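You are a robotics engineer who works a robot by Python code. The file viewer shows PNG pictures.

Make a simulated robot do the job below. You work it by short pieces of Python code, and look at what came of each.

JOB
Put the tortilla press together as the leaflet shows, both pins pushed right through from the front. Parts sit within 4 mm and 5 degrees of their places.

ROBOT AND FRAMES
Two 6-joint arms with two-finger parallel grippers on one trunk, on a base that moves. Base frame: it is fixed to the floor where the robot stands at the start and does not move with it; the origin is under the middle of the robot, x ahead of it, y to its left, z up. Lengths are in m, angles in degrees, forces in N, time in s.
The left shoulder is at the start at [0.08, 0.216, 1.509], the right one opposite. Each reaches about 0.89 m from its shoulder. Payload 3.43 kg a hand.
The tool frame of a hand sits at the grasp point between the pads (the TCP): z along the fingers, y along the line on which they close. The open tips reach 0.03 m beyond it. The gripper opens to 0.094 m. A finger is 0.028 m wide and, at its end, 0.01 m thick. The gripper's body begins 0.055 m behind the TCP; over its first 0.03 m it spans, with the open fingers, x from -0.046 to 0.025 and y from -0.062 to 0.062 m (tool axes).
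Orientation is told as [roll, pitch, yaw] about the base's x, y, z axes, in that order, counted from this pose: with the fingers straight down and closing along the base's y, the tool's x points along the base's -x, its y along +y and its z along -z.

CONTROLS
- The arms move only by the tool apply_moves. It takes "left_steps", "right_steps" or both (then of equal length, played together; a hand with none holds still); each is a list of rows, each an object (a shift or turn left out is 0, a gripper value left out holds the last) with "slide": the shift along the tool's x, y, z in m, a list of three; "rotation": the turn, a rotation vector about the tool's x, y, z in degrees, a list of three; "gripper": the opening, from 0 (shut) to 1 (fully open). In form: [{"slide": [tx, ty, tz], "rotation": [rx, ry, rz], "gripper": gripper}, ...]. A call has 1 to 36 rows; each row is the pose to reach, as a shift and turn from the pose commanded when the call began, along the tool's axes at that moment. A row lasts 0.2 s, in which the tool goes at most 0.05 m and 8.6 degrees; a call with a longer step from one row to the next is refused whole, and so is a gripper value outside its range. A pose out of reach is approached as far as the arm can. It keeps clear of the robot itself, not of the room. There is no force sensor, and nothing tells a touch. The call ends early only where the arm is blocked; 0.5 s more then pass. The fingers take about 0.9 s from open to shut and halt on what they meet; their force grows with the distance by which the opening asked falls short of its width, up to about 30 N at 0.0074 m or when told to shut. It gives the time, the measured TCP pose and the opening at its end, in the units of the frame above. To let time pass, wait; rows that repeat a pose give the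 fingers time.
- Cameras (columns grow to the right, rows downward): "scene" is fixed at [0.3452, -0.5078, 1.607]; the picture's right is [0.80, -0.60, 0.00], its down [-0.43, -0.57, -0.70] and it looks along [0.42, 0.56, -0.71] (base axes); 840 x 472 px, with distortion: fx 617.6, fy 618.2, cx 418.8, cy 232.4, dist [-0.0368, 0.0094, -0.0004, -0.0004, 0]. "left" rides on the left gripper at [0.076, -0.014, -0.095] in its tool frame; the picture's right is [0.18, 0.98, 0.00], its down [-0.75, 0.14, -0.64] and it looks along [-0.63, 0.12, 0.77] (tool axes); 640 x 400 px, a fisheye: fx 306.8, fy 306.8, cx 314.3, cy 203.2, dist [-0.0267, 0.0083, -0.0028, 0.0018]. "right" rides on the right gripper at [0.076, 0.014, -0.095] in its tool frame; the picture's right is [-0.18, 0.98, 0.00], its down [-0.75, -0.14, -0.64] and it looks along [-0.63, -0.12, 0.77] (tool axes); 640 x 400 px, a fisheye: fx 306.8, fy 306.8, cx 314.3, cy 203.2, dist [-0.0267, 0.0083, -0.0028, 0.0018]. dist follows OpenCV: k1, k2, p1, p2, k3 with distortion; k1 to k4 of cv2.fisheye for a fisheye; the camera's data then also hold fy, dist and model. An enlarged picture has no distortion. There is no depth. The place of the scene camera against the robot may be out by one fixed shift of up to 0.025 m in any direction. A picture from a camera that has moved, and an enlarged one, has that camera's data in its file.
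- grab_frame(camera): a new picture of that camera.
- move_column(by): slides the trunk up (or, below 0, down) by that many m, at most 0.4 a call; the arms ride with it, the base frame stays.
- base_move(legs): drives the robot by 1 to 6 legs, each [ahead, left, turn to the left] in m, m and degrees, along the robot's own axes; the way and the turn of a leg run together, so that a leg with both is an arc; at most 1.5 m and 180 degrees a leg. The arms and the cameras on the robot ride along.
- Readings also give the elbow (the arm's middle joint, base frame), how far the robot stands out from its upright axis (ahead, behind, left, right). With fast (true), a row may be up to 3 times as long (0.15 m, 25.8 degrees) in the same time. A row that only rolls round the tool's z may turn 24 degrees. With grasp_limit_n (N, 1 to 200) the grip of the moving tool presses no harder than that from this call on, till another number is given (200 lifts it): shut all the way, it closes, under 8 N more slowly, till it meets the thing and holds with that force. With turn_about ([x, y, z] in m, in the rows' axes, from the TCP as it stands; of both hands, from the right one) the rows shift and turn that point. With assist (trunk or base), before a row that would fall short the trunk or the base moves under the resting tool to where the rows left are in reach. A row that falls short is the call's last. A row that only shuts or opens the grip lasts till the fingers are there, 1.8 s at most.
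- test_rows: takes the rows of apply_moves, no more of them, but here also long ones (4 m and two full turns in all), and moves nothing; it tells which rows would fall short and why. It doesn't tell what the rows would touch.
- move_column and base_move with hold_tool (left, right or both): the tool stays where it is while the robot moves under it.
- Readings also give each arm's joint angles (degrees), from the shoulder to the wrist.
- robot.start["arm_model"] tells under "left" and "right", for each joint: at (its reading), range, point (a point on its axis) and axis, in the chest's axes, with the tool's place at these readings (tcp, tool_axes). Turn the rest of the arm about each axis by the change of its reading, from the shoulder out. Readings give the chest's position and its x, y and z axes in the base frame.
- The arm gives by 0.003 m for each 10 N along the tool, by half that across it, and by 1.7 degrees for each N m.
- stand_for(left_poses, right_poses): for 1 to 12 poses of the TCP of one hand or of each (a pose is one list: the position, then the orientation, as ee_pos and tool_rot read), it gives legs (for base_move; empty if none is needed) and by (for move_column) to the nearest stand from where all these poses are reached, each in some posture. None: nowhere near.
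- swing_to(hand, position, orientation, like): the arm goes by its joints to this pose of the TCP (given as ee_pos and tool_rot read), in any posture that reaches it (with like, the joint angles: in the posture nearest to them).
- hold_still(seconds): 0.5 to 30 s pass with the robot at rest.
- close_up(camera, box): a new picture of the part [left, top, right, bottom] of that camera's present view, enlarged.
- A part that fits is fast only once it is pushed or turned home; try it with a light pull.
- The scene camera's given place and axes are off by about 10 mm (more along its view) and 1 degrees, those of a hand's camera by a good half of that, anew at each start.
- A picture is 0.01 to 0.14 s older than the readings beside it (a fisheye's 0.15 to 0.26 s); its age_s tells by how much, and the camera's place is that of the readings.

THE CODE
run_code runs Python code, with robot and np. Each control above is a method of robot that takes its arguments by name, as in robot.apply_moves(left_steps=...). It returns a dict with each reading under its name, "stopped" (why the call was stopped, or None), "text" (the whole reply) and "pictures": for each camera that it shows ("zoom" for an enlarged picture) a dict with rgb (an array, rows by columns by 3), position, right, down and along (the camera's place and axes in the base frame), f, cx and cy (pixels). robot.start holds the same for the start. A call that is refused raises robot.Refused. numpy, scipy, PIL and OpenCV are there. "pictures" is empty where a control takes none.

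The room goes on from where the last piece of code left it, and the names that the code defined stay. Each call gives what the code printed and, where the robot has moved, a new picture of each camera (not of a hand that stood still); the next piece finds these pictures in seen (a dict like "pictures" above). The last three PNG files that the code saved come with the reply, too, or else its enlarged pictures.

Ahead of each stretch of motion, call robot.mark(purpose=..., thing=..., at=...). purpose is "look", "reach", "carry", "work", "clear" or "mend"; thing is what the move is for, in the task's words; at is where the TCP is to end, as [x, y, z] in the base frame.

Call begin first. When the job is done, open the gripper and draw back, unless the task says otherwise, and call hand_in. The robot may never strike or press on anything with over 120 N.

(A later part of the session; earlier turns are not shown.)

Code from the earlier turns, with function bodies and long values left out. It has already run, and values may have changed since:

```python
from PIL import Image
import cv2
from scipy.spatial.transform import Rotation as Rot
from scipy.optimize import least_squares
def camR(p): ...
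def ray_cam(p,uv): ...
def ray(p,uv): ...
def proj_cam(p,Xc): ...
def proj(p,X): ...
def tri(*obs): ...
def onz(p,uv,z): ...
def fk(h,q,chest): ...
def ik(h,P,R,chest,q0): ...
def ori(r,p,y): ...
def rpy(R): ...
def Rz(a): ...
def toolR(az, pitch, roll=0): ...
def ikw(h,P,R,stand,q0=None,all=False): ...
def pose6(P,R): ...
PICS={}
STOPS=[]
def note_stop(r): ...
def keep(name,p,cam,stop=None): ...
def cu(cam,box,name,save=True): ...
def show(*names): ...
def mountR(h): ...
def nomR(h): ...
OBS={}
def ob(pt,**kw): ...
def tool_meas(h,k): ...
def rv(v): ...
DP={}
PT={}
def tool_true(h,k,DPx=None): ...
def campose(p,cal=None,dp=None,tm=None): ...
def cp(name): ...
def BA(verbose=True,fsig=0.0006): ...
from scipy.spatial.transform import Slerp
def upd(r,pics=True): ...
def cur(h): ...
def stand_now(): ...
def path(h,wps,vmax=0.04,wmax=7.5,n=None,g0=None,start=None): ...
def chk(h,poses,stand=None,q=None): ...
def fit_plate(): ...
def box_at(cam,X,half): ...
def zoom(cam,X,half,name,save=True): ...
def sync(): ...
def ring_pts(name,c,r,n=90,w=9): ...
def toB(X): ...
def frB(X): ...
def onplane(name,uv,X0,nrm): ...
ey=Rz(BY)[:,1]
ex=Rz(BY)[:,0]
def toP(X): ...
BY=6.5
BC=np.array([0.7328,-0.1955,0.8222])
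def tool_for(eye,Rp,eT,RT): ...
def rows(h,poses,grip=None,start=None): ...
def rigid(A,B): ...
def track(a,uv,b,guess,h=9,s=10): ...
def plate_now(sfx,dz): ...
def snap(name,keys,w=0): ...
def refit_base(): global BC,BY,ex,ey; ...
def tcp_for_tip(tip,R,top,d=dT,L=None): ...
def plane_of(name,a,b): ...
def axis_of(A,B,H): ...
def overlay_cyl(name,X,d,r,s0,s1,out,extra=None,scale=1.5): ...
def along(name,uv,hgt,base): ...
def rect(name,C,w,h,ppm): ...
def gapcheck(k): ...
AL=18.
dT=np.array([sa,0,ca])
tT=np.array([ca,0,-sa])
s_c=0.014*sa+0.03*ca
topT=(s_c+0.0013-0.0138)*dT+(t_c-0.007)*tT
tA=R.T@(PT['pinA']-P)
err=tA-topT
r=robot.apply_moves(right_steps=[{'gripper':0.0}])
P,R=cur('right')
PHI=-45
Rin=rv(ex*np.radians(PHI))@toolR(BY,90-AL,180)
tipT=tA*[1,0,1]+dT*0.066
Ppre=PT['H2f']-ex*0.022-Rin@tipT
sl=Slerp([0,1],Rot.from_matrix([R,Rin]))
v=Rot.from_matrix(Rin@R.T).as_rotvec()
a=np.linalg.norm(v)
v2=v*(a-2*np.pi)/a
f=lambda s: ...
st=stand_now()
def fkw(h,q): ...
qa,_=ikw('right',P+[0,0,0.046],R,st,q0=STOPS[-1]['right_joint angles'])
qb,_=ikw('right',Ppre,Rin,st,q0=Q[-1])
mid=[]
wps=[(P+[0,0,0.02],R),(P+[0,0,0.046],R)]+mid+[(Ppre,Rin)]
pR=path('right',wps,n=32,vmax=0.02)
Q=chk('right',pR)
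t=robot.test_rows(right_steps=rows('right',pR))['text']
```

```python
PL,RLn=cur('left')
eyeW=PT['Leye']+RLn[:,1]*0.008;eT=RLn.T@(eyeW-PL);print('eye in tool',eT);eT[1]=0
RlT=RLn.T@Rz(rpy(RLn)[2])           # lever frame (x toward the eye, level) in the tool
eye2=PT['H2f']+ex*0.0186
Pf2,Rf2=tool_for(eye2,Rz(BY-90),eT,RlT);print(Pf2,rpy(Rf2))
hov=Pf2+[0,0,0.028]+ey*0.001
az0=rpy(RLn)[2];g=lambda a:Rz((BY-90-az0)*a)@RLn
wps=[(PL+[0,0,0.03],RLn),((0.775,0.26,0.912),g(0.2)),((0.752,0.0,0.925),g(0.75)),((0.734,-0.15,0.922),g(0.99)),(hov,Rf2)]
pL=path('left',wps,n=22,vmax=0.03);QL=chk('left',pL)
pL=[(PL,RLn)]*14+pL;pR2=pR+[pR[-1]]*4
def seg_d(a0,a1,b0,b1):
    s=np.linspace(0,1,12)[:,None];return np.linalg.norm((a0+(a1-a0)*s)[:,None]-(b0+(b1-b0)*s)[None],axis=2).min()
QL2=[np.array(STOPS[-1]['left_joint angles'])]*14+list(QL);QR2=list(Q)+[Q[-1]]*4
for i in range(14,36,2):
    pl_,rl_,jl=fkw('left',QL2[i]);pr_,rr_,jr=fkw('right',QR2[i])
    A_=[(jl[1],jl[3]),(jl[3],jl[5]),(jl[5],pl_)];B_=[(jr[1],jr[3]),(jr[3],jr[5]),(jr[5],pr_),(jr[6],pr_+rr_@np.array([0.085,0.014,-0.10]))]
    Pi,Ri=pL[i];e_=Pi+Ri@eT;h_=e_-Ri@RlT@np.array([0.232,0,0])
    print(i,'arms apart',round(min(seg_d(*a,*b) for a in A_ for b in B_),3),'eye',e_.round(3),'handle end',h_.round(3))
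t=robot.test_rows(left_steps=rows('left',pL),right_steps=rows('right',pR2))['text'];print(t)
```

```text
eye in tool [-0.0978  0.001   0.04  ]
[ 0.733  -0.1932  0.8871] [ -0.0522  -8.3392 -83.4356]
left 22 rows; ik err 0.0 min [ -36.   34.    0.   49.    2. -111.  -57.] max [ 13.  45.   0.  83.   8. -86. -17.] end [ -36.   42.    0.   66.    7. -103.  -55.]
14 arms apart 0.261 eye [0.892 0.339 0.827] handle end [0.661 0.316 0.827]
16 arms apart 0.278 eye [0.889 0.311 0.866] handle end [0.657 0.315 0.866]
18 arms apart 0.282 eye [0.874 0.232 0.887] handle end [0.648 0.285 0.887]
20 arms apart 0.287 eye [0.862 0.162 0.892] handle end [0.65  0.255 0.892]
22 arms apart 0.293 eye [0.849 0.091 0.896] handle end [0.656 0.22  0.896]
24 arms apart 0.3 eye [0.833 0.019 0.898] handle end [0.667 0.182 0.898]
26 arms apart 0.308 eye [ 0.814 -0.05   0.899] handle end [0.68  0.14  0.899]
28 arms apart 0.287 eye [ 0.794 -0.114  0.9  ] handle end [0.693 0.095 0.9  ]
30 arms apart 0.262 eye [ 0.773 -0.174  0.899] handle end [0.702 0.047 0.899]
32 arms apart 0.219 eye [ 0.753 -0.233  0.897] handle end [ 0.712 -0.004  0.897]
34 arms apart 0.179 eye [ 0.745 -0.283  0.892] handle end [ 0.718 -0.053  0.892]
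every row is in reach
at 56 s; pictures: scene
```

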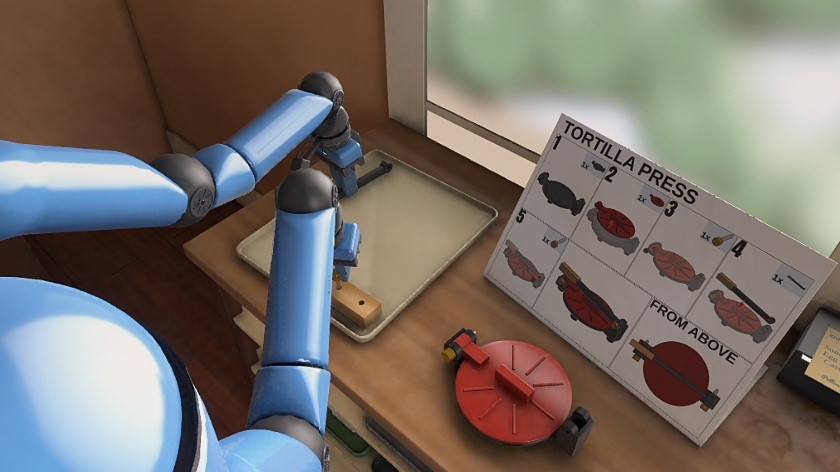

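```python
hov=Pf2+[0,0,0.030]+ey*0.001
wps=[(PL+[0,0,0.03],RLn),((0.775,0.26,0.912),g(0.2)),((0.752,0.0,0.928),g(0.75)),((0.734,-0.16,0.928),g(0.99)),(hov,Rf2)]
pL=[(PL,RLn)]*13+path('left',wps,n=23,vmax=0.03)
t=robot.test_rows(left_steps=rows('left',pL),right_steps=rows('right',pR2))['text'];print(t)
if t.startswith('every'):
    robot.mark(purpose='carry',thing='lever (left hand) and second pin (right hand)',at=Pf2.tolist())
    r=robot.apply_moves(left_steps=rows('left',pL),right_steps=rows('right',pR2));upd(r);sync()
    zoom('right',[PT['H2f']-ex*0.07,PT['H2b']+[0,0,0.04]],35,'r23_fork');zoom('scene',[PT['H2f']-ex*0.05,PT['H2b']+[0,0,0.04]],22,'s23_fork');cu('left',[240,0,400,270],'l23_lever')
```

```text
every row is in reach
stop 23 t 63.2 stopped None
  left [0.7325, -0.1936, 0.9166] [-0.1, -8.5, -83.4] open 0.0117 [-36.3, 41.7, 0.0, 66.7, 7.5, -103.7, -55.2]
  right [0.6181, -0.3071, 0.8637] [72.5, 42.6, -108.5] open 0.0165 [-8.2, -33.5, 0.0, 117.6, -72.5, -25.3, -149.4]
r23_fork [284.   0. 379. 159.]
s23_fork [521. 380. 607. 472.]
at 63 s; pictures: scene, right, left, r23_fork.png, s23_fork.png, l23_lever.png
```

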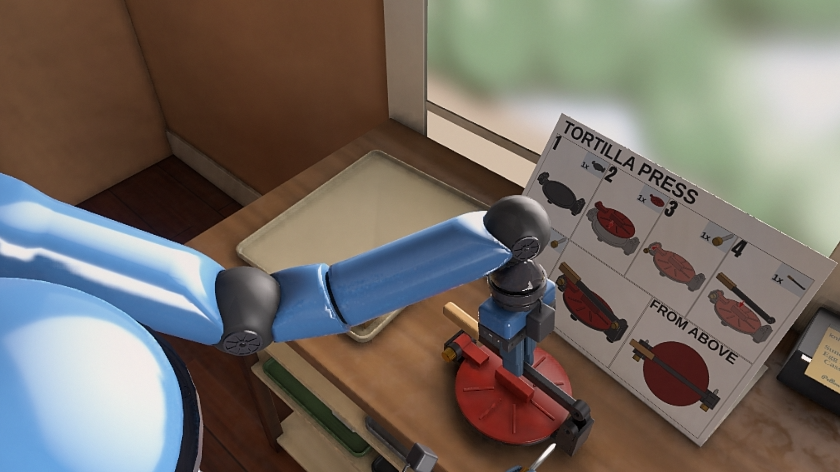

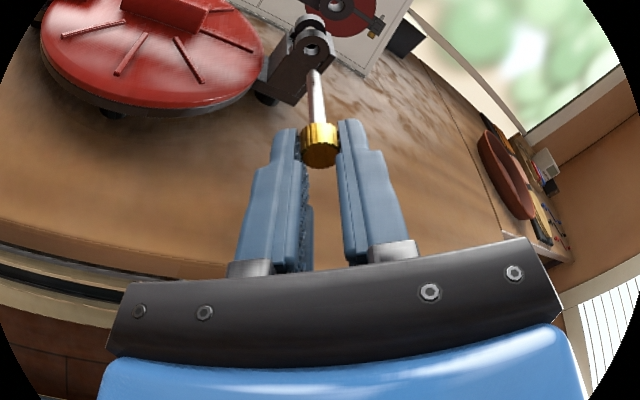

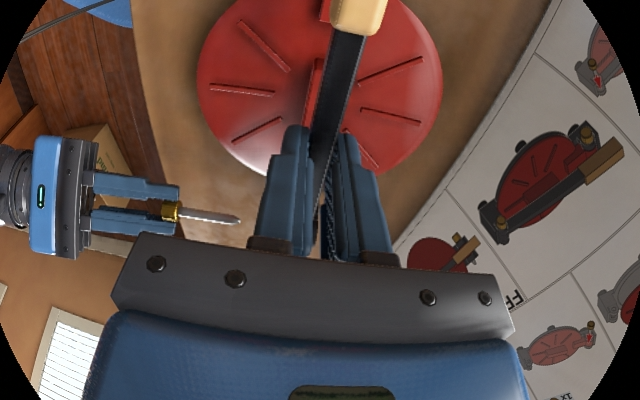

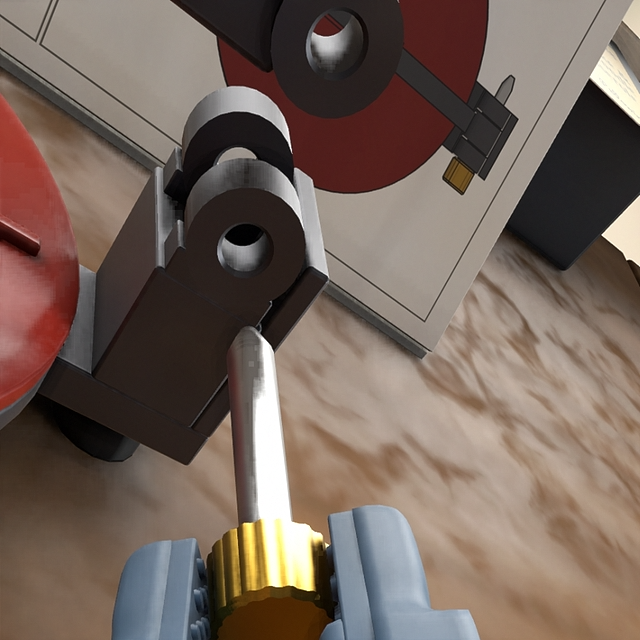

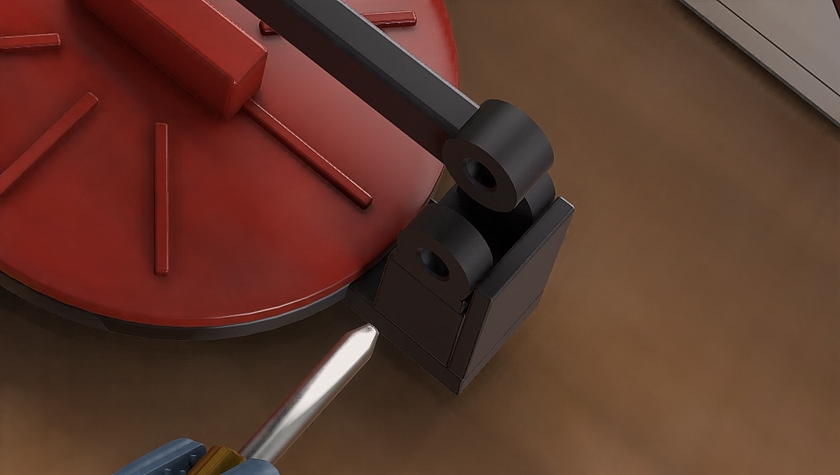

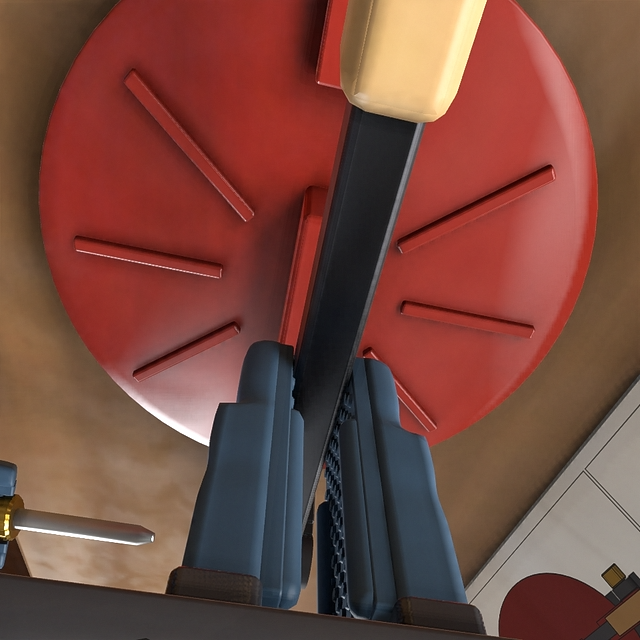

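```python
cu('right',[50,0,290,110],'r23_plate');cu('scene',[430,295,600,462],'s23_base');cu('left',[155,185,260,250],'l23_pin')
```

```text
at 63 s; pictures: r23_plate.png, s23_base.png, l23_pin.png
```

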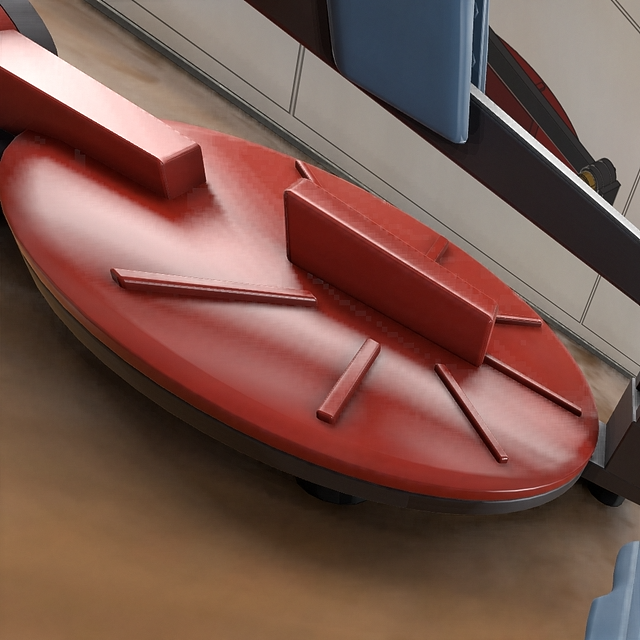

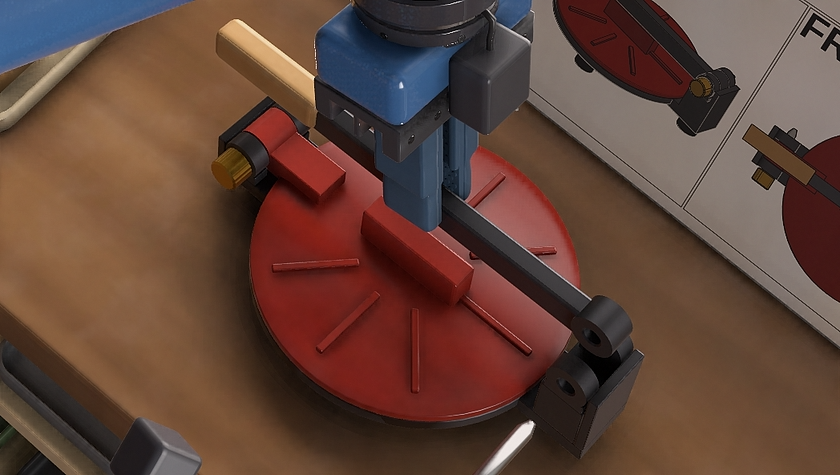

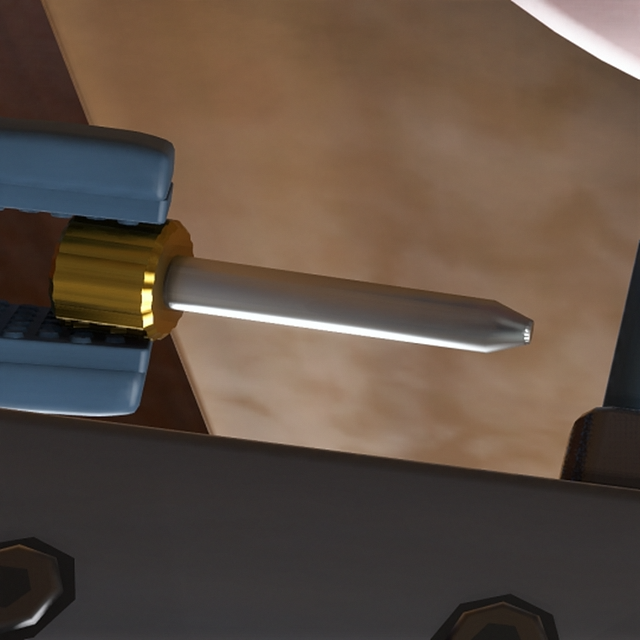

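```python
ob('H2f',r23_fork=(245,251),s23_fork=(433,263));ob('W2f',r23_fork=(327,277),s23_fork=(493,299));ob('F2',r23_fork=(187,466),s23_fork=(459,394));ob('LFd',r23_fork=(424,321));ob('LFc',r23_fork=(41,43));ob('LFb',r23_plate=(292,114))
ob('v_eye',r23_fork=(337,45),s23_fork=(479,174))
ob('p_d',s23_base=(274,266),r23_plate=(115,272),l23_lever=(131,74));ob('p_c',s23_base=(320,348),r23_plate=(324,413),l23_lever=(77,244));ob('p_b',s23_base=(415,390),r23_plate=(503,458),l23_lever=(136,377))
ob('p_a',s23_base=(529,351),r23_plate=(579,412));ob('p_g',s23_base=(554,249),r23_plate=(540,321),l23_lever=(433,429));ob('p_f',s23_base=(502,174),l23_lever=(533,331))
ob('tip23',l23_pin=(528,333),s23_fork=(372,331))
BA();refit_base()
for k in['H1f','H1b','H2f','H2b','v_eye','p_a','p_c','p_f','tip23']: print(k,toB(PT[k])*1000)
PL,RLn=cur('left');print('left tcp',toB(PL)*1000,rpy(RLn),'eye by hand',toB(PL+RLn@eT)*1000)
zt_=PT['v_eye'][2]+0.006
print('bar top at handle',toB(onz(cp('l23_lever'),(386,118),zt_))*1000)
Xs=PT['v_eye']+ex*0.002
print('bar front side',[(toB(onplane('r23_plate',uv,Xs,ex))*1000).round(1) for uv in[(500,110),(500,197),(630,213),(630,296),(300,45),(468,143),(335,68)]])
print('ridge front side',[(toB(onplane('r23_plate',uv,BC-ex*0.007,ex))*1000).round(1) for uv in[(286,192),(493,320),(289,260),(482,366)]])
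```

```text
scene [-2.    20.618 -7.134] [0.7679 0.3579 0.8026] sd [1.5 1.2 1.6] [0.09 0.09 0.08]
left [ 0.6898 -0.926  -5.0836] [-0.4347 -0.2822 -0.4117] sd [0.4 0.3 0.7] [0.11 0.09 0.07]
right [-4.1102 -4.5659  2.6939] [-0.6579  0.1403 -0.1116] sd [0.3 0.2 0.6] [0.07 0.06 0.06]
finger off [-0.2703  0.7809 -0.7973] cost 109.4167730364756 295
('left', 0) [-0.1 -0.   0.4] [-0.08 -0.03  0.03]
('left', 1) [ 2.3 -1.9 -0.6] [ 0.02  0.04 -0.04]
('left', 2) [-1.   0.6 -0.1] [0.03 0.03 0.05]
('left', 3) [1.4 0.5 0.4] [-0.    0.   -0.04]
('left', 9) [0.  0.1 0.1] [ 0. -0.  0.]
('left', 23) [-0.4  2.1  0. ] [ 0.02 -0.   -0.01]
('right', 0) [-0.  -0.1 -0.1] [-0.01  0.01 -0.01]
('right', 1) [ 0.8 -1.  -0.4] [-0.01  0.03 -0.08]
('right', 2) [-1.  -0.1 -0.3] [-0.07 -0.01  0.04]
('right', 3) [ 0.6 -0.9  0.8] [ 0.01 -0.03 -0.03]
('right', 5) [0.2 0.6 0.5] [ 0.04 -0.01  0.06]
('right', 9) [-1.8  1.6 -0.3] [0.01 0.01 0.02]
('right', 10) [-0.7 -1.3 -0.3] [-0.    0.    0.01]
('right', 11) [ 0.6  0.2 -0.1] [ 0.01 -0.   -0.01]
('right', 12) [-0.6  0.4  0.9] [ 0.02  0.01 -0.02]
('right', 13) [-0.7 -0.3 -0.8] [-0.    0.01 -0.  ]
('right', 20) [ 0.5  0.5 -0.3] [-0.04 -0.04  0.07]
('right', 21) [-0.  -0.4  0.7] [ 0.01  0.   -0.01]
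('right', 23) [ 0.5 -0.6 -0.4] [ 0.02 -0.   -0.02]
worst [('v_eye', 's23_fork', np.float64(1.36), np.float64(3.4)), ('hA', 'r2_pins', np.float64(1.02), np.float64(2.1)), ('LFh', 'l1_leaf', np.float64(1.05), np.float64(1.9)), ('LFh', 'l0_leaf', np.float64(1.43), np.float64(1.9)), ('C2b', 'r2_pins', np.float64(0.89), np.float64(1.9)), ('v_eye', 'r23_fork', np.float64(0.57), np.float64(1.8)), ('C2b', 'r1_pins', np.float64(0.84), np.float64(1.8)), ('C1b', 'z9', np.float64(0.71), np.float64(1.7))]
6.521740376987623 [ 0.7328 -0.1961  0.824 ]
H1f [-21.536  100.1418  12.0405]
H1b [ 11.536  100.0375  11.9595]
H2f [ -18.4881 -100.0607   38.0318]
H2b [   8.4881 -100.1334   38.1511]
v_eye [ -6.8644 -98.7096  69.1568]
p_a [ -0.2606 -71.2068   8.3036]
p_c [-71.2654  -0.198    9.6256]
p_f [70.1112 -0.3956  9.679 ]
tip23 [-43.9996 -99.9567  37.5598]
left tcp [-0.2201  4.8379 92.6852] [ -0.1274  -8.5289 -83.4385] eye by hand [ -0.238  -97.7888  67.595 ]
bar top at handle [-1.0385 66.3507 75.1568]
bar front side [array([ -4.9, -18.7,  76. ]), array([ -4.9, -23.3,  59.1]), array([ -4.9, -58.1,  78.2]), array([ -4.9, -68.7,  59.5]), array([-4.9, 24.9, 58.6]), array([ -4.9, -12.9,  65. ]), array([-4.9, 17.8, 59.3])]
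ridge front side [array([-7. , 28.4, 26. ]), array([ -7. , -30.3,  26.3]), array([-7. , 28.5,  7.3]), array([ -7. , -30.8,   8.3])]
at 63 s; pictures: none, as the robot has not moved
```

```python
cu('right',[295,0,365,70],'r23_eye',False);cu('scene',[555,390,605,445],'s23_eye',False)
def overlay_circ(name,circs,out,scale=1.3,gain=2.2):
    p=cp(name);im=cv2.resize(np.clip(255*(p['rgb']/255.)**(1/gain),0,255).astype(np.uint8),None,fx=scale,fy=scale,interpolation=cv2.INTER_CUBIC).copy()
    for C,rad in circs:
        uv=(proj(p,[C+rad*(np.cos(t)*ey+np.sin(t)*np.array([0,0,1.])) for t in np.linspace(0,2*np.pi,28,endpoint=False)])+.5)*scale-.5
        for q in uv: cv2.circle(im,tuple(int(round(v*16)) for v in q),20,(0,255,0),-1,cv2.LINE_AA,4)
    Image.fromarray(im).save(out+'.png')
E=PT['v_eye']
for n in('r23_eye','s23_eye'): overlay_circ(n,[(E,0.011),(E,0.0052),(E+ex*0.016,0.011),(PT['H2f'],0.011),(PT['H2f'],0.0052),(PT['H2f']+ex*0.010,0.011),(PT['H2b'],0.011)],'ov_'+n)
```

```text
at 63 s; pictures: ov_r23_eye.png, ov_s23_eye.png
```

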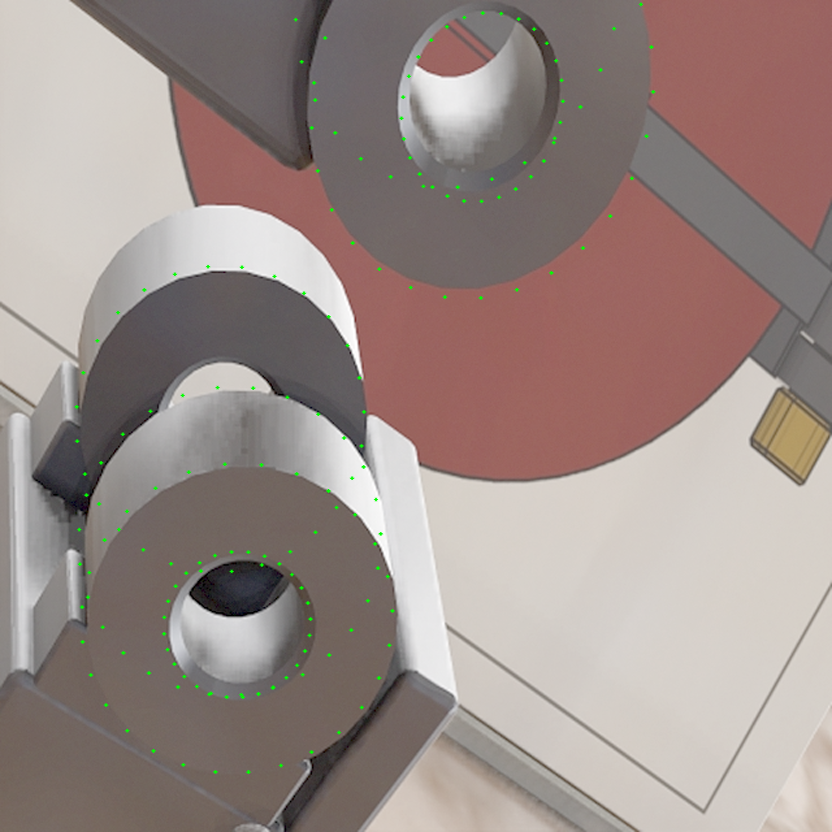

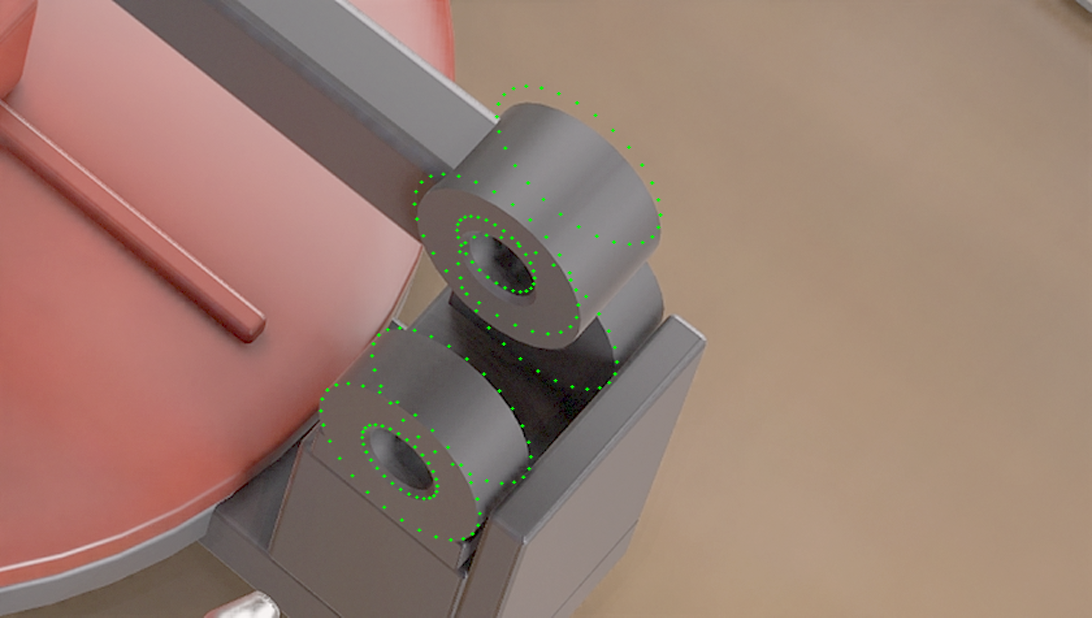

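```python
print({n:PICS[n]['age_s'] for n in('r23_eye','s23_eye','r23_fork','s23_fork','l23_lever')})
r=robot.hold_still(seconds=0.5);upd(r);sync()
cu('right',[295,0,365,70],'r24_eye',False);cu('scene',[555,390,605,445],'s24_eye',False);cu('left',[240,0,400,270],'l24_lever',False)
PICS['r24_eye']['stop']=23
for n in('r24_eye','s24_eye'): overlay_circ(n,[(E,0.011),(E,0.0052),(E+ex*0.016,0.011),(PT['H2f'],0.011),(PT['H2f'],0.0052),(PT['H2f']+ex*0.010,0.011),(PT['H2b'],0.011)],'ov_'+n)
print(track('l23_lever',(77,244),'l24_lever',(77,244)),track('l23_lever',(552,172),'l24_lever',(552,172)))
```

```text
{'r23_eye': 0.214, 's23_eye': 0.122, 'r23_fork': 0.214, 's23_fork': 0.122, 'l23_lever': 0.23}
stop 24 t 63.7 stopped None
  left [0.7324, -0.1931, 0.9166] [-0.2, -8.6, -83.4] open 0.0117 [-36.2, 41.6, 0.0, 66.7, 7.5, -103.7, -55.2]
  right [0.6182, -0.3071, 0.8637] [72.5, 42.6, -108.5] open 0.0165 [-8.2, -33.5, 0.0, 117.6, -72.5, -25.3, -149.4]
(array([ 76.5625, 235.3125]), 0.9336708784103394) (array([561.0625, 161.6875]), 0.920572817325592)
at 64 s; pictures: scene, ov_r24_eye.png, ov_s24_eye.png
```

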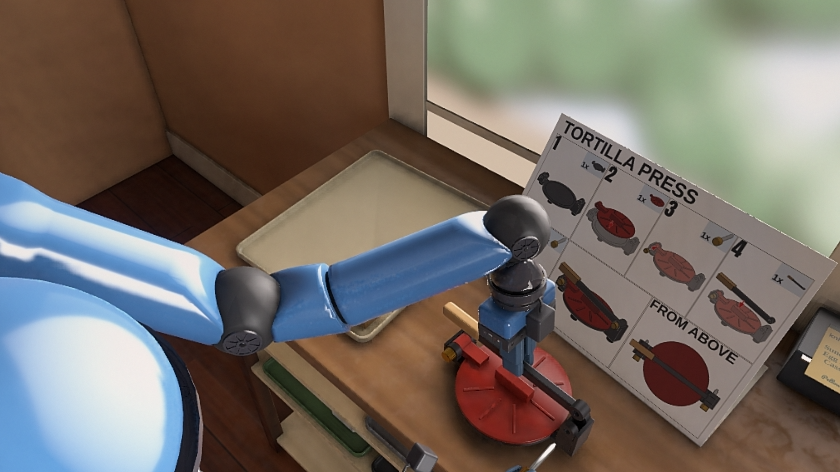

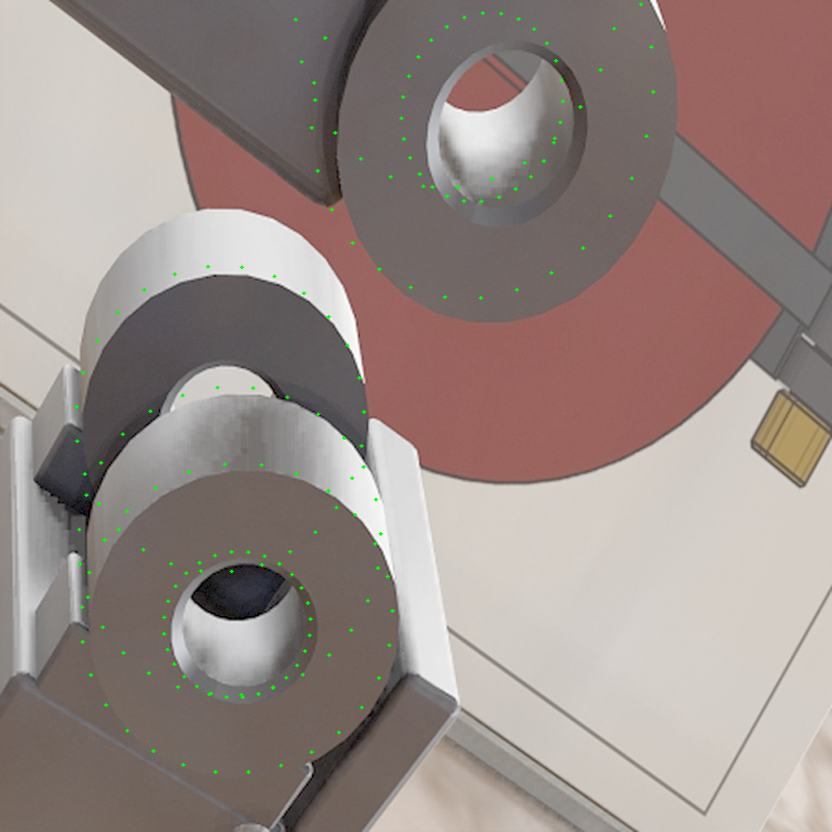

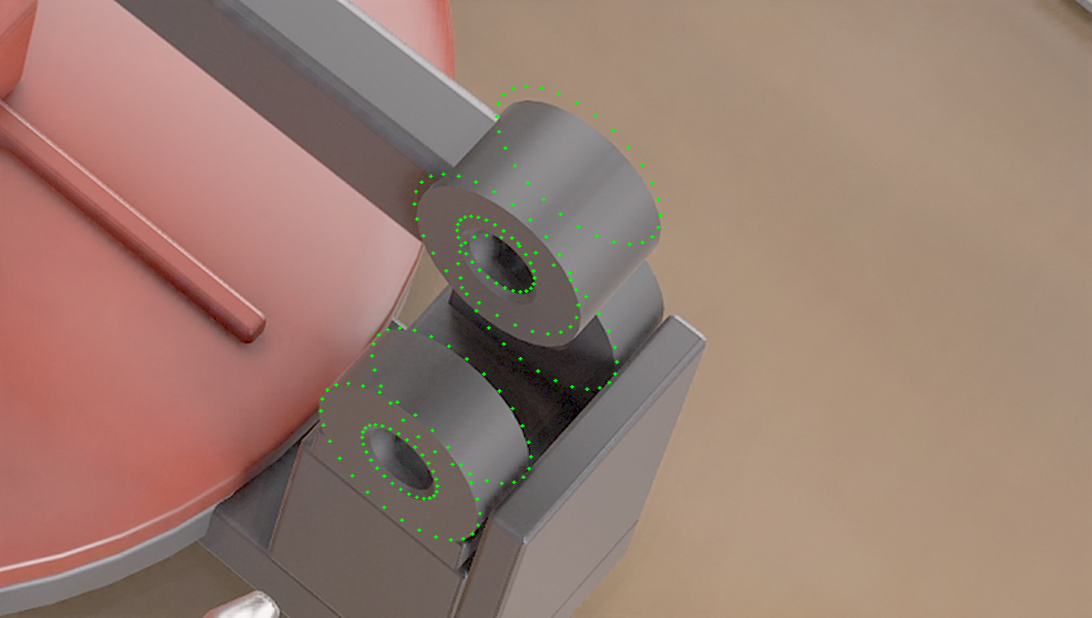

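```python
PICS['r24_eye']['stop']=24
cu('right',[284,0,379,159],'r24_fork');cu('right',[50,0,290,110],'r24_plate',False);cu('left',[155,185,260,250],'l24_pin',False);cu('scene',[521,380,607,472],'s24_fork',False)
def carry_obs(a,b,keys=None,h=10,s=16,thr=0.85):
    for k in list(OBS):
        if a in OBS[k] and (keys is None or k in keys):
            uv,m=track(a,OBS[k][a],b,OBS[k][a],h=h,s=s)
            if m>thr: OBS[k][b]=tuple(uv)
            else: print('lost',k,b,round(m,2))
OBS.pop('v_eye');OBS.pop('tip23');PT.pop('tip23')
carry_obs('r23_fork','r24_fork');carry_obs('r23_plate','r24_plate');carry_obs('l23_lever','l24_lever')
ob('H2f',r24_eye=(188.3,486.6),s24_eye=(307.5,354.5))
ob('v_eye',r24_eye=(389.9,103),s24_eye=(383,204))
BA();refit_base()
for k in['H2f','H2b','v_eye','p_a','p_c','p_f']: print(k,toB(PT[k])*1000)
PL,RLn=cur('left');print('left tcp',toB(PL)*1000,rpy(RLn),'eye by hand',toB(PL+RLn@eT)*1000)
uv,m=track('l23_lever',(386,118),'l24_lever',(386,118),h=40,s=6);print(uv,m)
print('bar top at handle',toB(onz(cp('l24_lever'),uv,PT['v_eye'][2]+0.006))*1000)
Xs=PT['v_eye']+ex*0.002
show('r24_plate','l24_lever')
```

```text
scene [-1.8045 20.1629 -7.5   ] [0.7932 0.3323 0.791 ] sd [1.5 1.2 1.5] [0.09 0.08 0.07]
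left [ 0.6717 -0.9413 -4.8899] [-0.4543 -0.276  -0.4219] sd [0.4 0.3 0.6] [0.1  0.08 0.07]
right [-4.1144 -4.6435  2.8801] [-0.671   0.1684 -0.1195] sd [0.3 0.2 0.5] [0.06 0.05 0.06]
finger off [-0.2767  0.7568 -0.7137] cost 105.41775425173829 311
('left', 0) [-0.2  0.   0.4] [-0.08 -0.03  0.02]
('left', 1) [ 2.2 -1.9 -0.5] [ 0.02  0.04 -0.04]
('left', 2) [-1.   0.6 -0.1] [0.03 0.03 0.06]
('left', 3) [1.4 0.6 0.5] [-0.    0.   -0.03]
('left', 9) [0.  0.1 0.1] [ 0. -0.  0.]
('left', 23) [-0.3  2.7  0.2] [ 0.02 -0.   -0.01]
('left', 24) [-0.3 -0.5 -0.2] [-0.01 -0.   -0.01]
('right', 0) [-0.  -0.1 -0.1] [-0.02  0.01 -0.01]
('right', 1) [ 0.8 -1.  -0.4] [-0.01  0.03 -0.08]
('right', 2) [-0.9 -0.2 -0.4] [-0.08 -0.    0.04]
('right', 3) [ 0.6 -0.9  0.8] [ 0.01 -0.03 -0.03]
('right', 5) [0.3 0.5 0.4] [ 0.04 -0.01  0.06]
('right', 9) [-1.9  1.5 -0.3] [0.01 0.01 0.02]
('right', 10) [-0.7 -1.3 -0.3] [-0.    0.    0.01]
('right', 11) [ 0.6  0.2 -0.1] [ 0.01 -0.   -0.02]
('right', 12) [-0.6  0.4  0.9] [ 0.02  0.01 -0.02]
('right', 13) [-0.7 -0.3 -0.8] [-0.    0.01 -0.  ]
('right', 20) [ 0.5  0.5 -0.3] [-0.04 -0.04  0.07]
('right', 21) [-0.1 -0.4  0.7] [ 0.01  0.   -0.01]
('right', 23) [ 0.3 -0.2 -0.3] [ 0.    0.   -0.01]
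('right', 24) [ 0.4  0.1 -0.2] [-0.   -0.01 -0.01]
worst [('hA', 'r2_pins', np.float64(1.02), np.float64(2.1)), ('LFh', 'l0_leaf', np.float64(1.42), np.float64(1.9)), ('LFh', 'l1_leaf', np.float64(1.04), np.float64(1.9)), ('C2b', 'r2_pins', np.float64(0.9), np.float64(1.9)), ('C2b', 'r1_pins', np.float64(0.84), np.float64(1.8)), ('C1b', 'z9', np.float64(0.71), np.float64(1.7)), ('pinB', 'r1_pins', np.float64(0.67), np.float64(1.6)), ('F1', 'r9_fork', np.float64(0.71), np.float64(1.6))]
6.5317923338879496 [ 0.7329 -0.196   0.8239]
H2f [ -18.4856 -100.1012   38.0901]
H2b [   8.4856 -100.1319   38.1821]
v_eye [ -8.0971 -99.9362  69.5308]
p_a [ -0.1388 -71.0979   8.1843]
p_c [-71.3522   0.0949   9.6359]
p_f [70.5584 -0.1754  9.1036]
left tcp [-0.5807  2.747  92.6245] [ -0.199   -8.6046 -83.4294] eye by hand [ -0.6501 -99.9128  67.6702]
[386.0625 117.9375] 0.999628484249115
bar top at handle [-1.5024 64.3604 75.5308]
at 64 s; pictures: r24_fork.png, r24_plate.png, l24_lever.png
```

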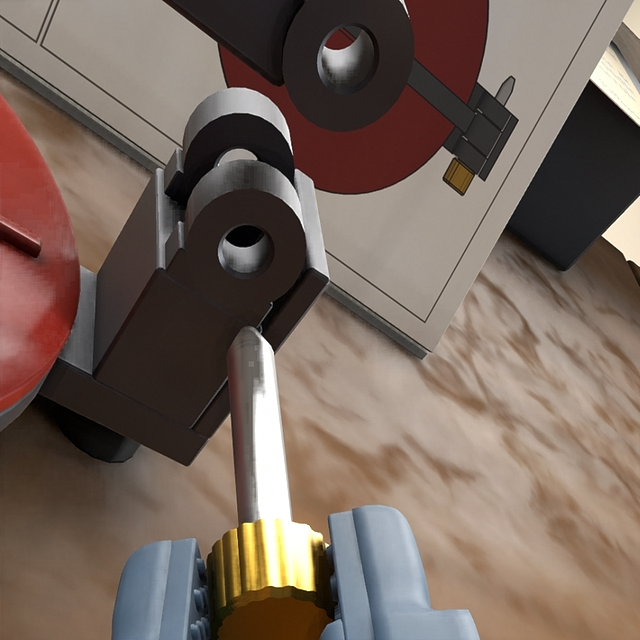

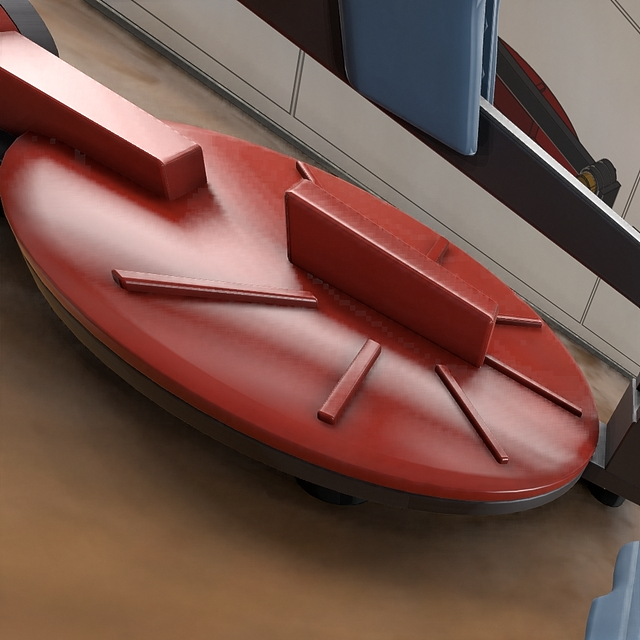

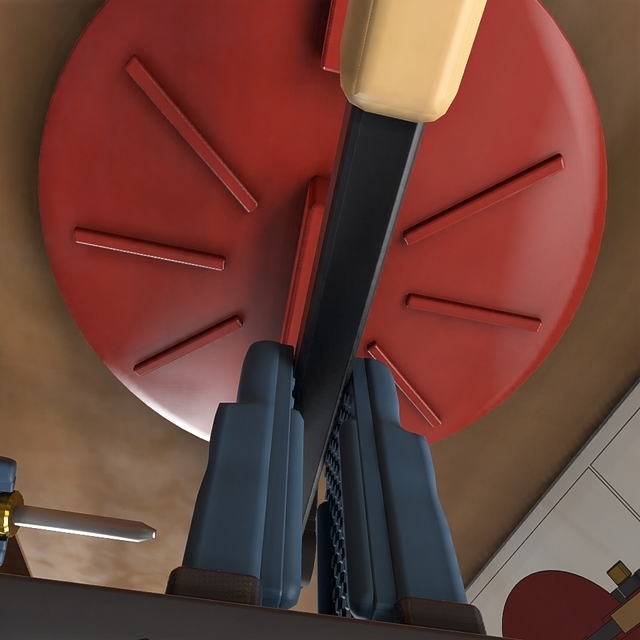

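```python
eW=PT['v_eye']+ex*0.008;eT2=RLn.T@(eW-PL)
ps=[]
for a,dz in[(0.5,0.002),(1,0.006),(1,0.011),(1,0.016),(1,0.021),(1,0.026),(1,0.029),(1,0.0305),(1,0.0305),(1,0.0305)]:
    Ri=Rz(-0.3*a)@RLn;ps.append((eW+[0,0,-dz]+a*(ex*0.0001)-Ri@eT2,Ri))
robot.mark(purpose='carry',thing='lever',at=ps[-1][0].tolist())
r=robot.apply_moves(left_steps=rows('left',ps));upd(r);sync()
cu('right',[285,10,345,75],'r25_eye');cu('scene',[555,390,605,445],'s25_eye');cu('right',[50,0,290,110],'r25_plate');cu('left',[240,0,400,270],'l25_lever',False);
```

```text
stop 25 t 65.9 stopped None
  left [0.7321, -0.1905, 0.8848] [0.0, -8.2, -83.9] open 0.0117 [-36.2, 40.6, 0.0, 63.1, 7.1, -99.2, -56.2]
  right [0.6181, -0.3072, 0.8637] [72.5, 42.6, -108.5] open 0.0165 [-8.2, -33.5, 0.0, 117.6, -72.5, -25.3, -149.4]
at 66 s; pictures: scene, left, r25_eye.png, s25_eye.png, r25_plate.png
```

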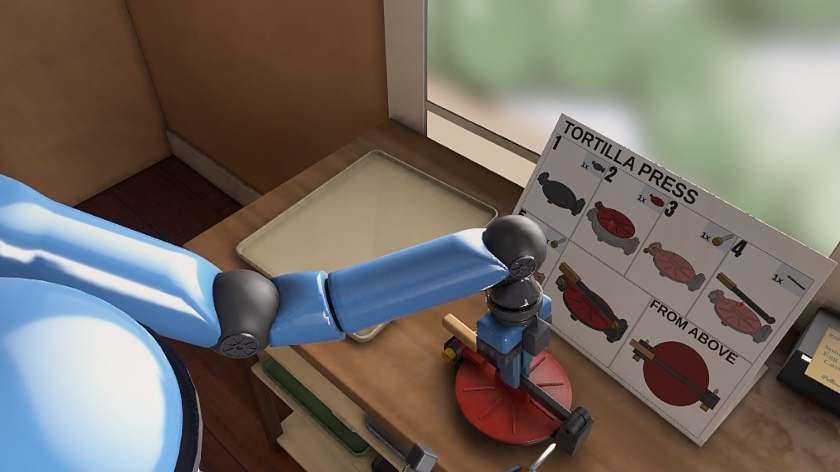

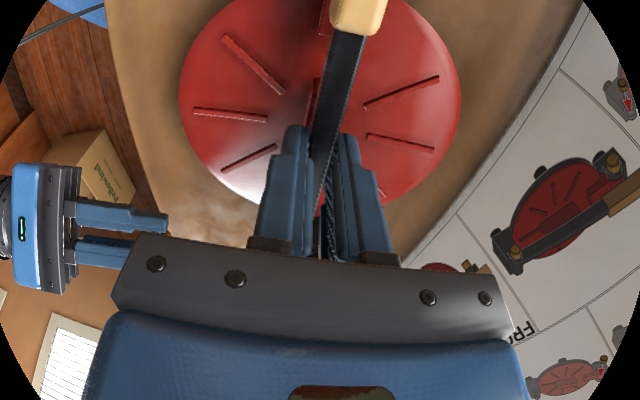

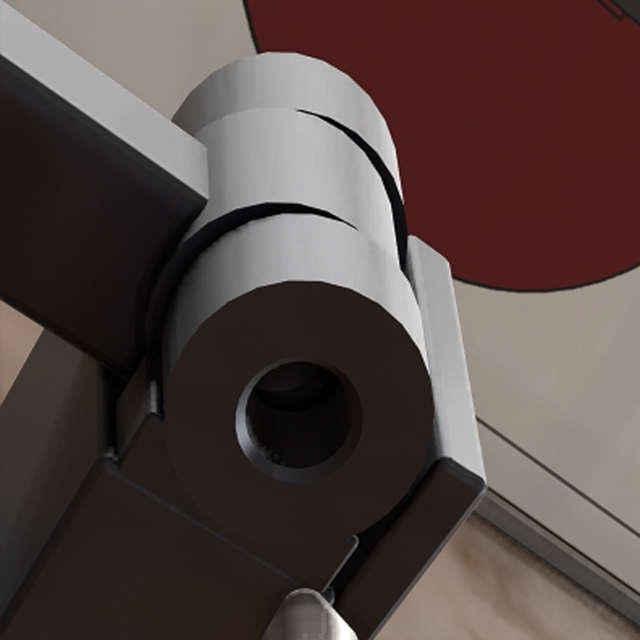

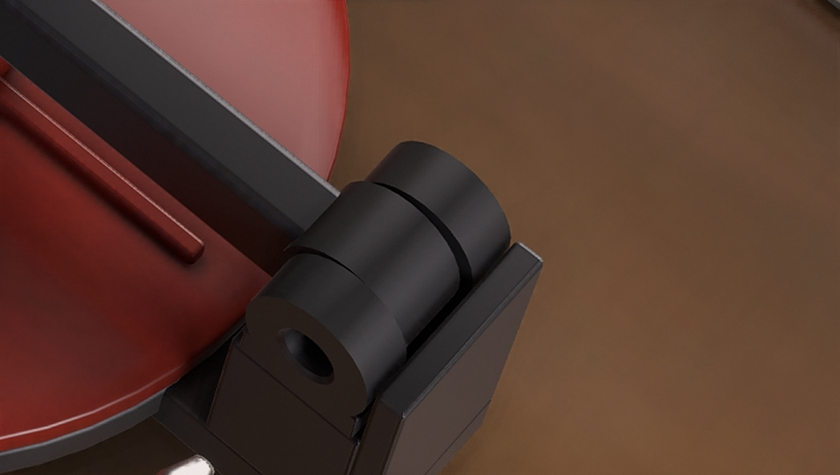

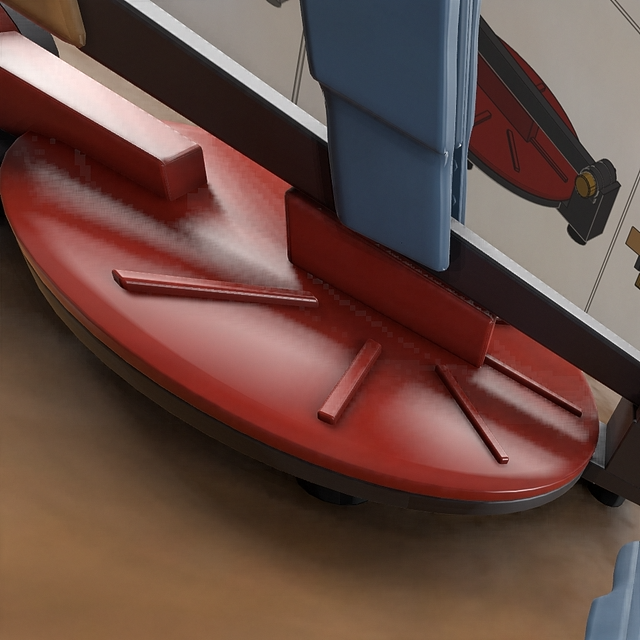

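```python
PICS['r25_eye']['stop']=24
H2=PT['H2f']
# rims of the eye (front rim x=-8, back rim x=+8) picked in both pictures
rimF={'r25_eye':[(147,322),(165,262),(215,217),(265,203),(315,208)],'s25_eye':[(290,244),(318,248)]}
rimB={'r25_eye':[(215,119),(262,108),(300,110),(350,142),(384,187),(397,240)],'s25_eye':[(358,181),(390,187),(432,222),(456,258)]}
def fit_eye(rimF,rimB):
    def res(x):
        out=[]
        for rim,dx in((rimF,-0.008),(rimB,0.008)):
            for n,L in rim.items():
                for uv in L:
                    C=H2+ex*(0.0185+x[0]+dx)+ey*x[1]+[0,0,x[2]]
                    out.append(np.linalg.norm(onplane(n,uv,C,ex)-C)-0.0109)
        return np.r_[np.array(out)*1000,x[0]*500]
    s=least_squares(res,[0,0.001,0]);print('eye offset mm',s.x*1000,s.fun.round(2));return s.x
o=fit_eye(rimF,rimB)
C=H2+ex*(0.0185+o[0])+ey*o[1]+[0,0,o[2]]
for n in('r25_eye','s25_eye'): overlay_circ(n,[(C-ex*0.008,0.011),(C+ex*0.008,0.011),(H2,0.011)],'ov_'+n)
```

```text
eye offset mm [-0.63    1.6219  0.0235] [-0.15  0.18  0.13  0.05  0.05  0.43  0.55 -0.2  -0.29 -0.11 -0.27  0.09  0.48 -0.37  0.06 -0.38 -0.11 -0.32]
at 66 s; pictures: ov_r25_eye.png, ov_s25_eye.png
```

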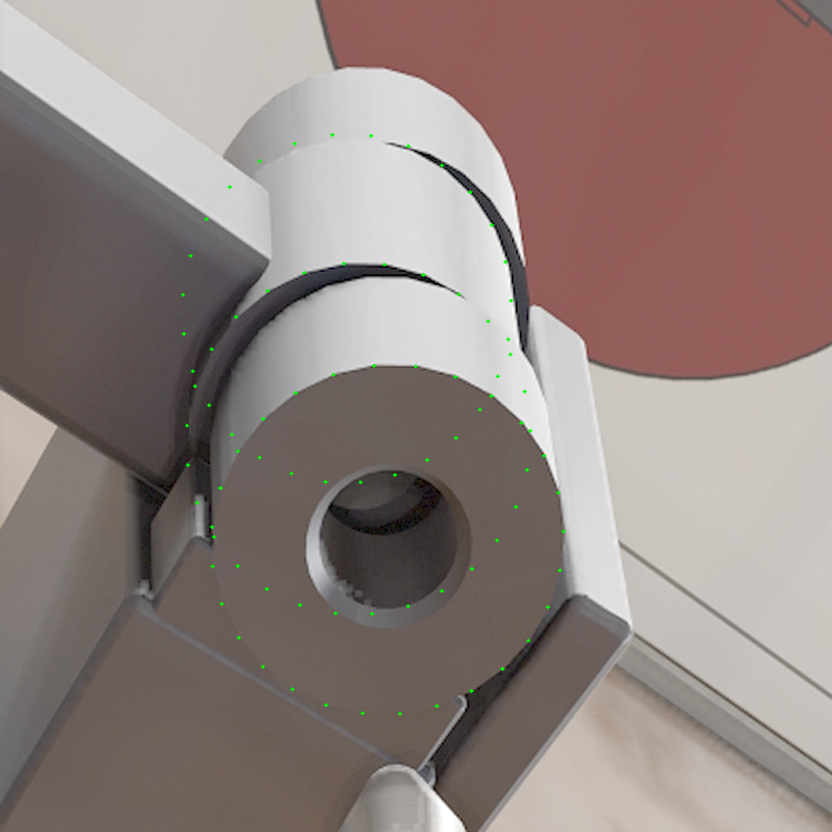

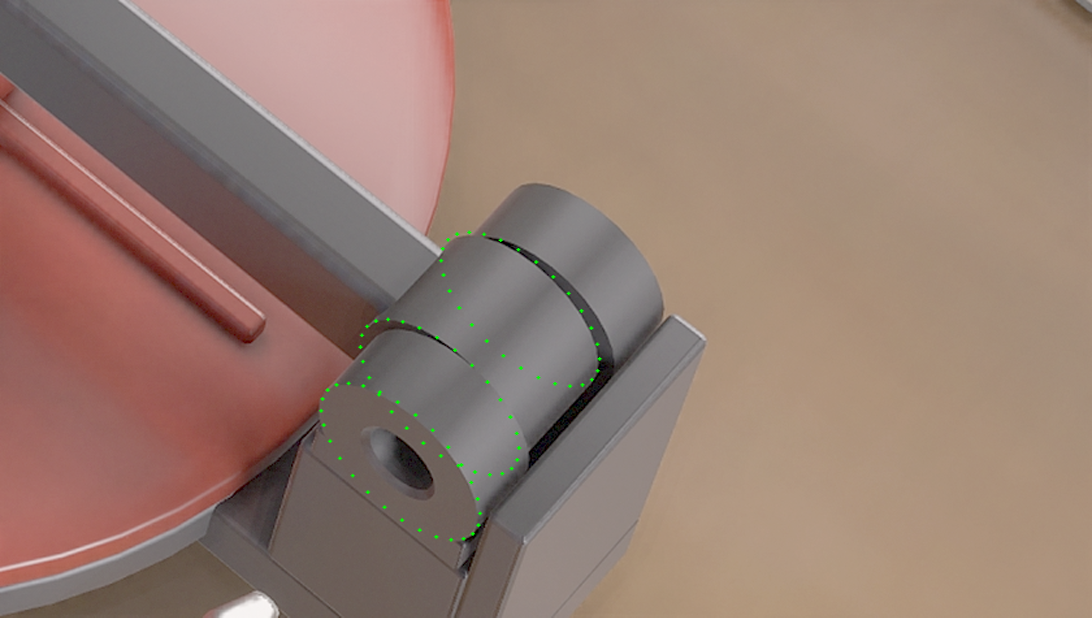

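```python
PL,RLn=cur('left');d_=-ey*0.0017+ex*0.0004
robot.mark(purpose='carry',thing='lever',at=(PL+d_).tolist())
r=robot.apply_moves(left_steps=rows('left',[(PL+d_*0.6,RLn),(PL+d_,RLn),(PL+d_,RLn)]));upd(r);sync()
cu('right',[285,10,345,75],'r26_eye');cu('scene',[555,390,605,445],'s26_eye')
print(track('s25_eye',(335,200),'s26_eye',(335,200),h=14,s=16),track('r25_eye',(206,198),'r26_eye',(206,198),h=16,s=30),track('r25_eye',(484,486),'r26_eye',(484,486),h=16,s=30))
```

```text
stop 26 t 66.6 stopped None
  left [0.7313, -0.193, 0.8852] [-0.2, -8.2, -83.8] open 0.0117 [-36.3, 40.9, 0.0, 62.5, 7.1, -99.0, -56.2]
  right [0.6181, -0.3071, 0.8637] [72.5, 42.6, -108.5] open 0.0165 [-8.2, -33.5, 0.0, 117.6, -72.5, -25.3, -149.4]
(array([343.3125, 206.5625]), 1.003324031829834) (array([221.3125, 207.5625]), 1.0005372762680054) (array([484.4375, 485.1875]), 0.9982255101203918)
at 67 s; pictures: scene, r26_eye.png, s26_eye.png
```

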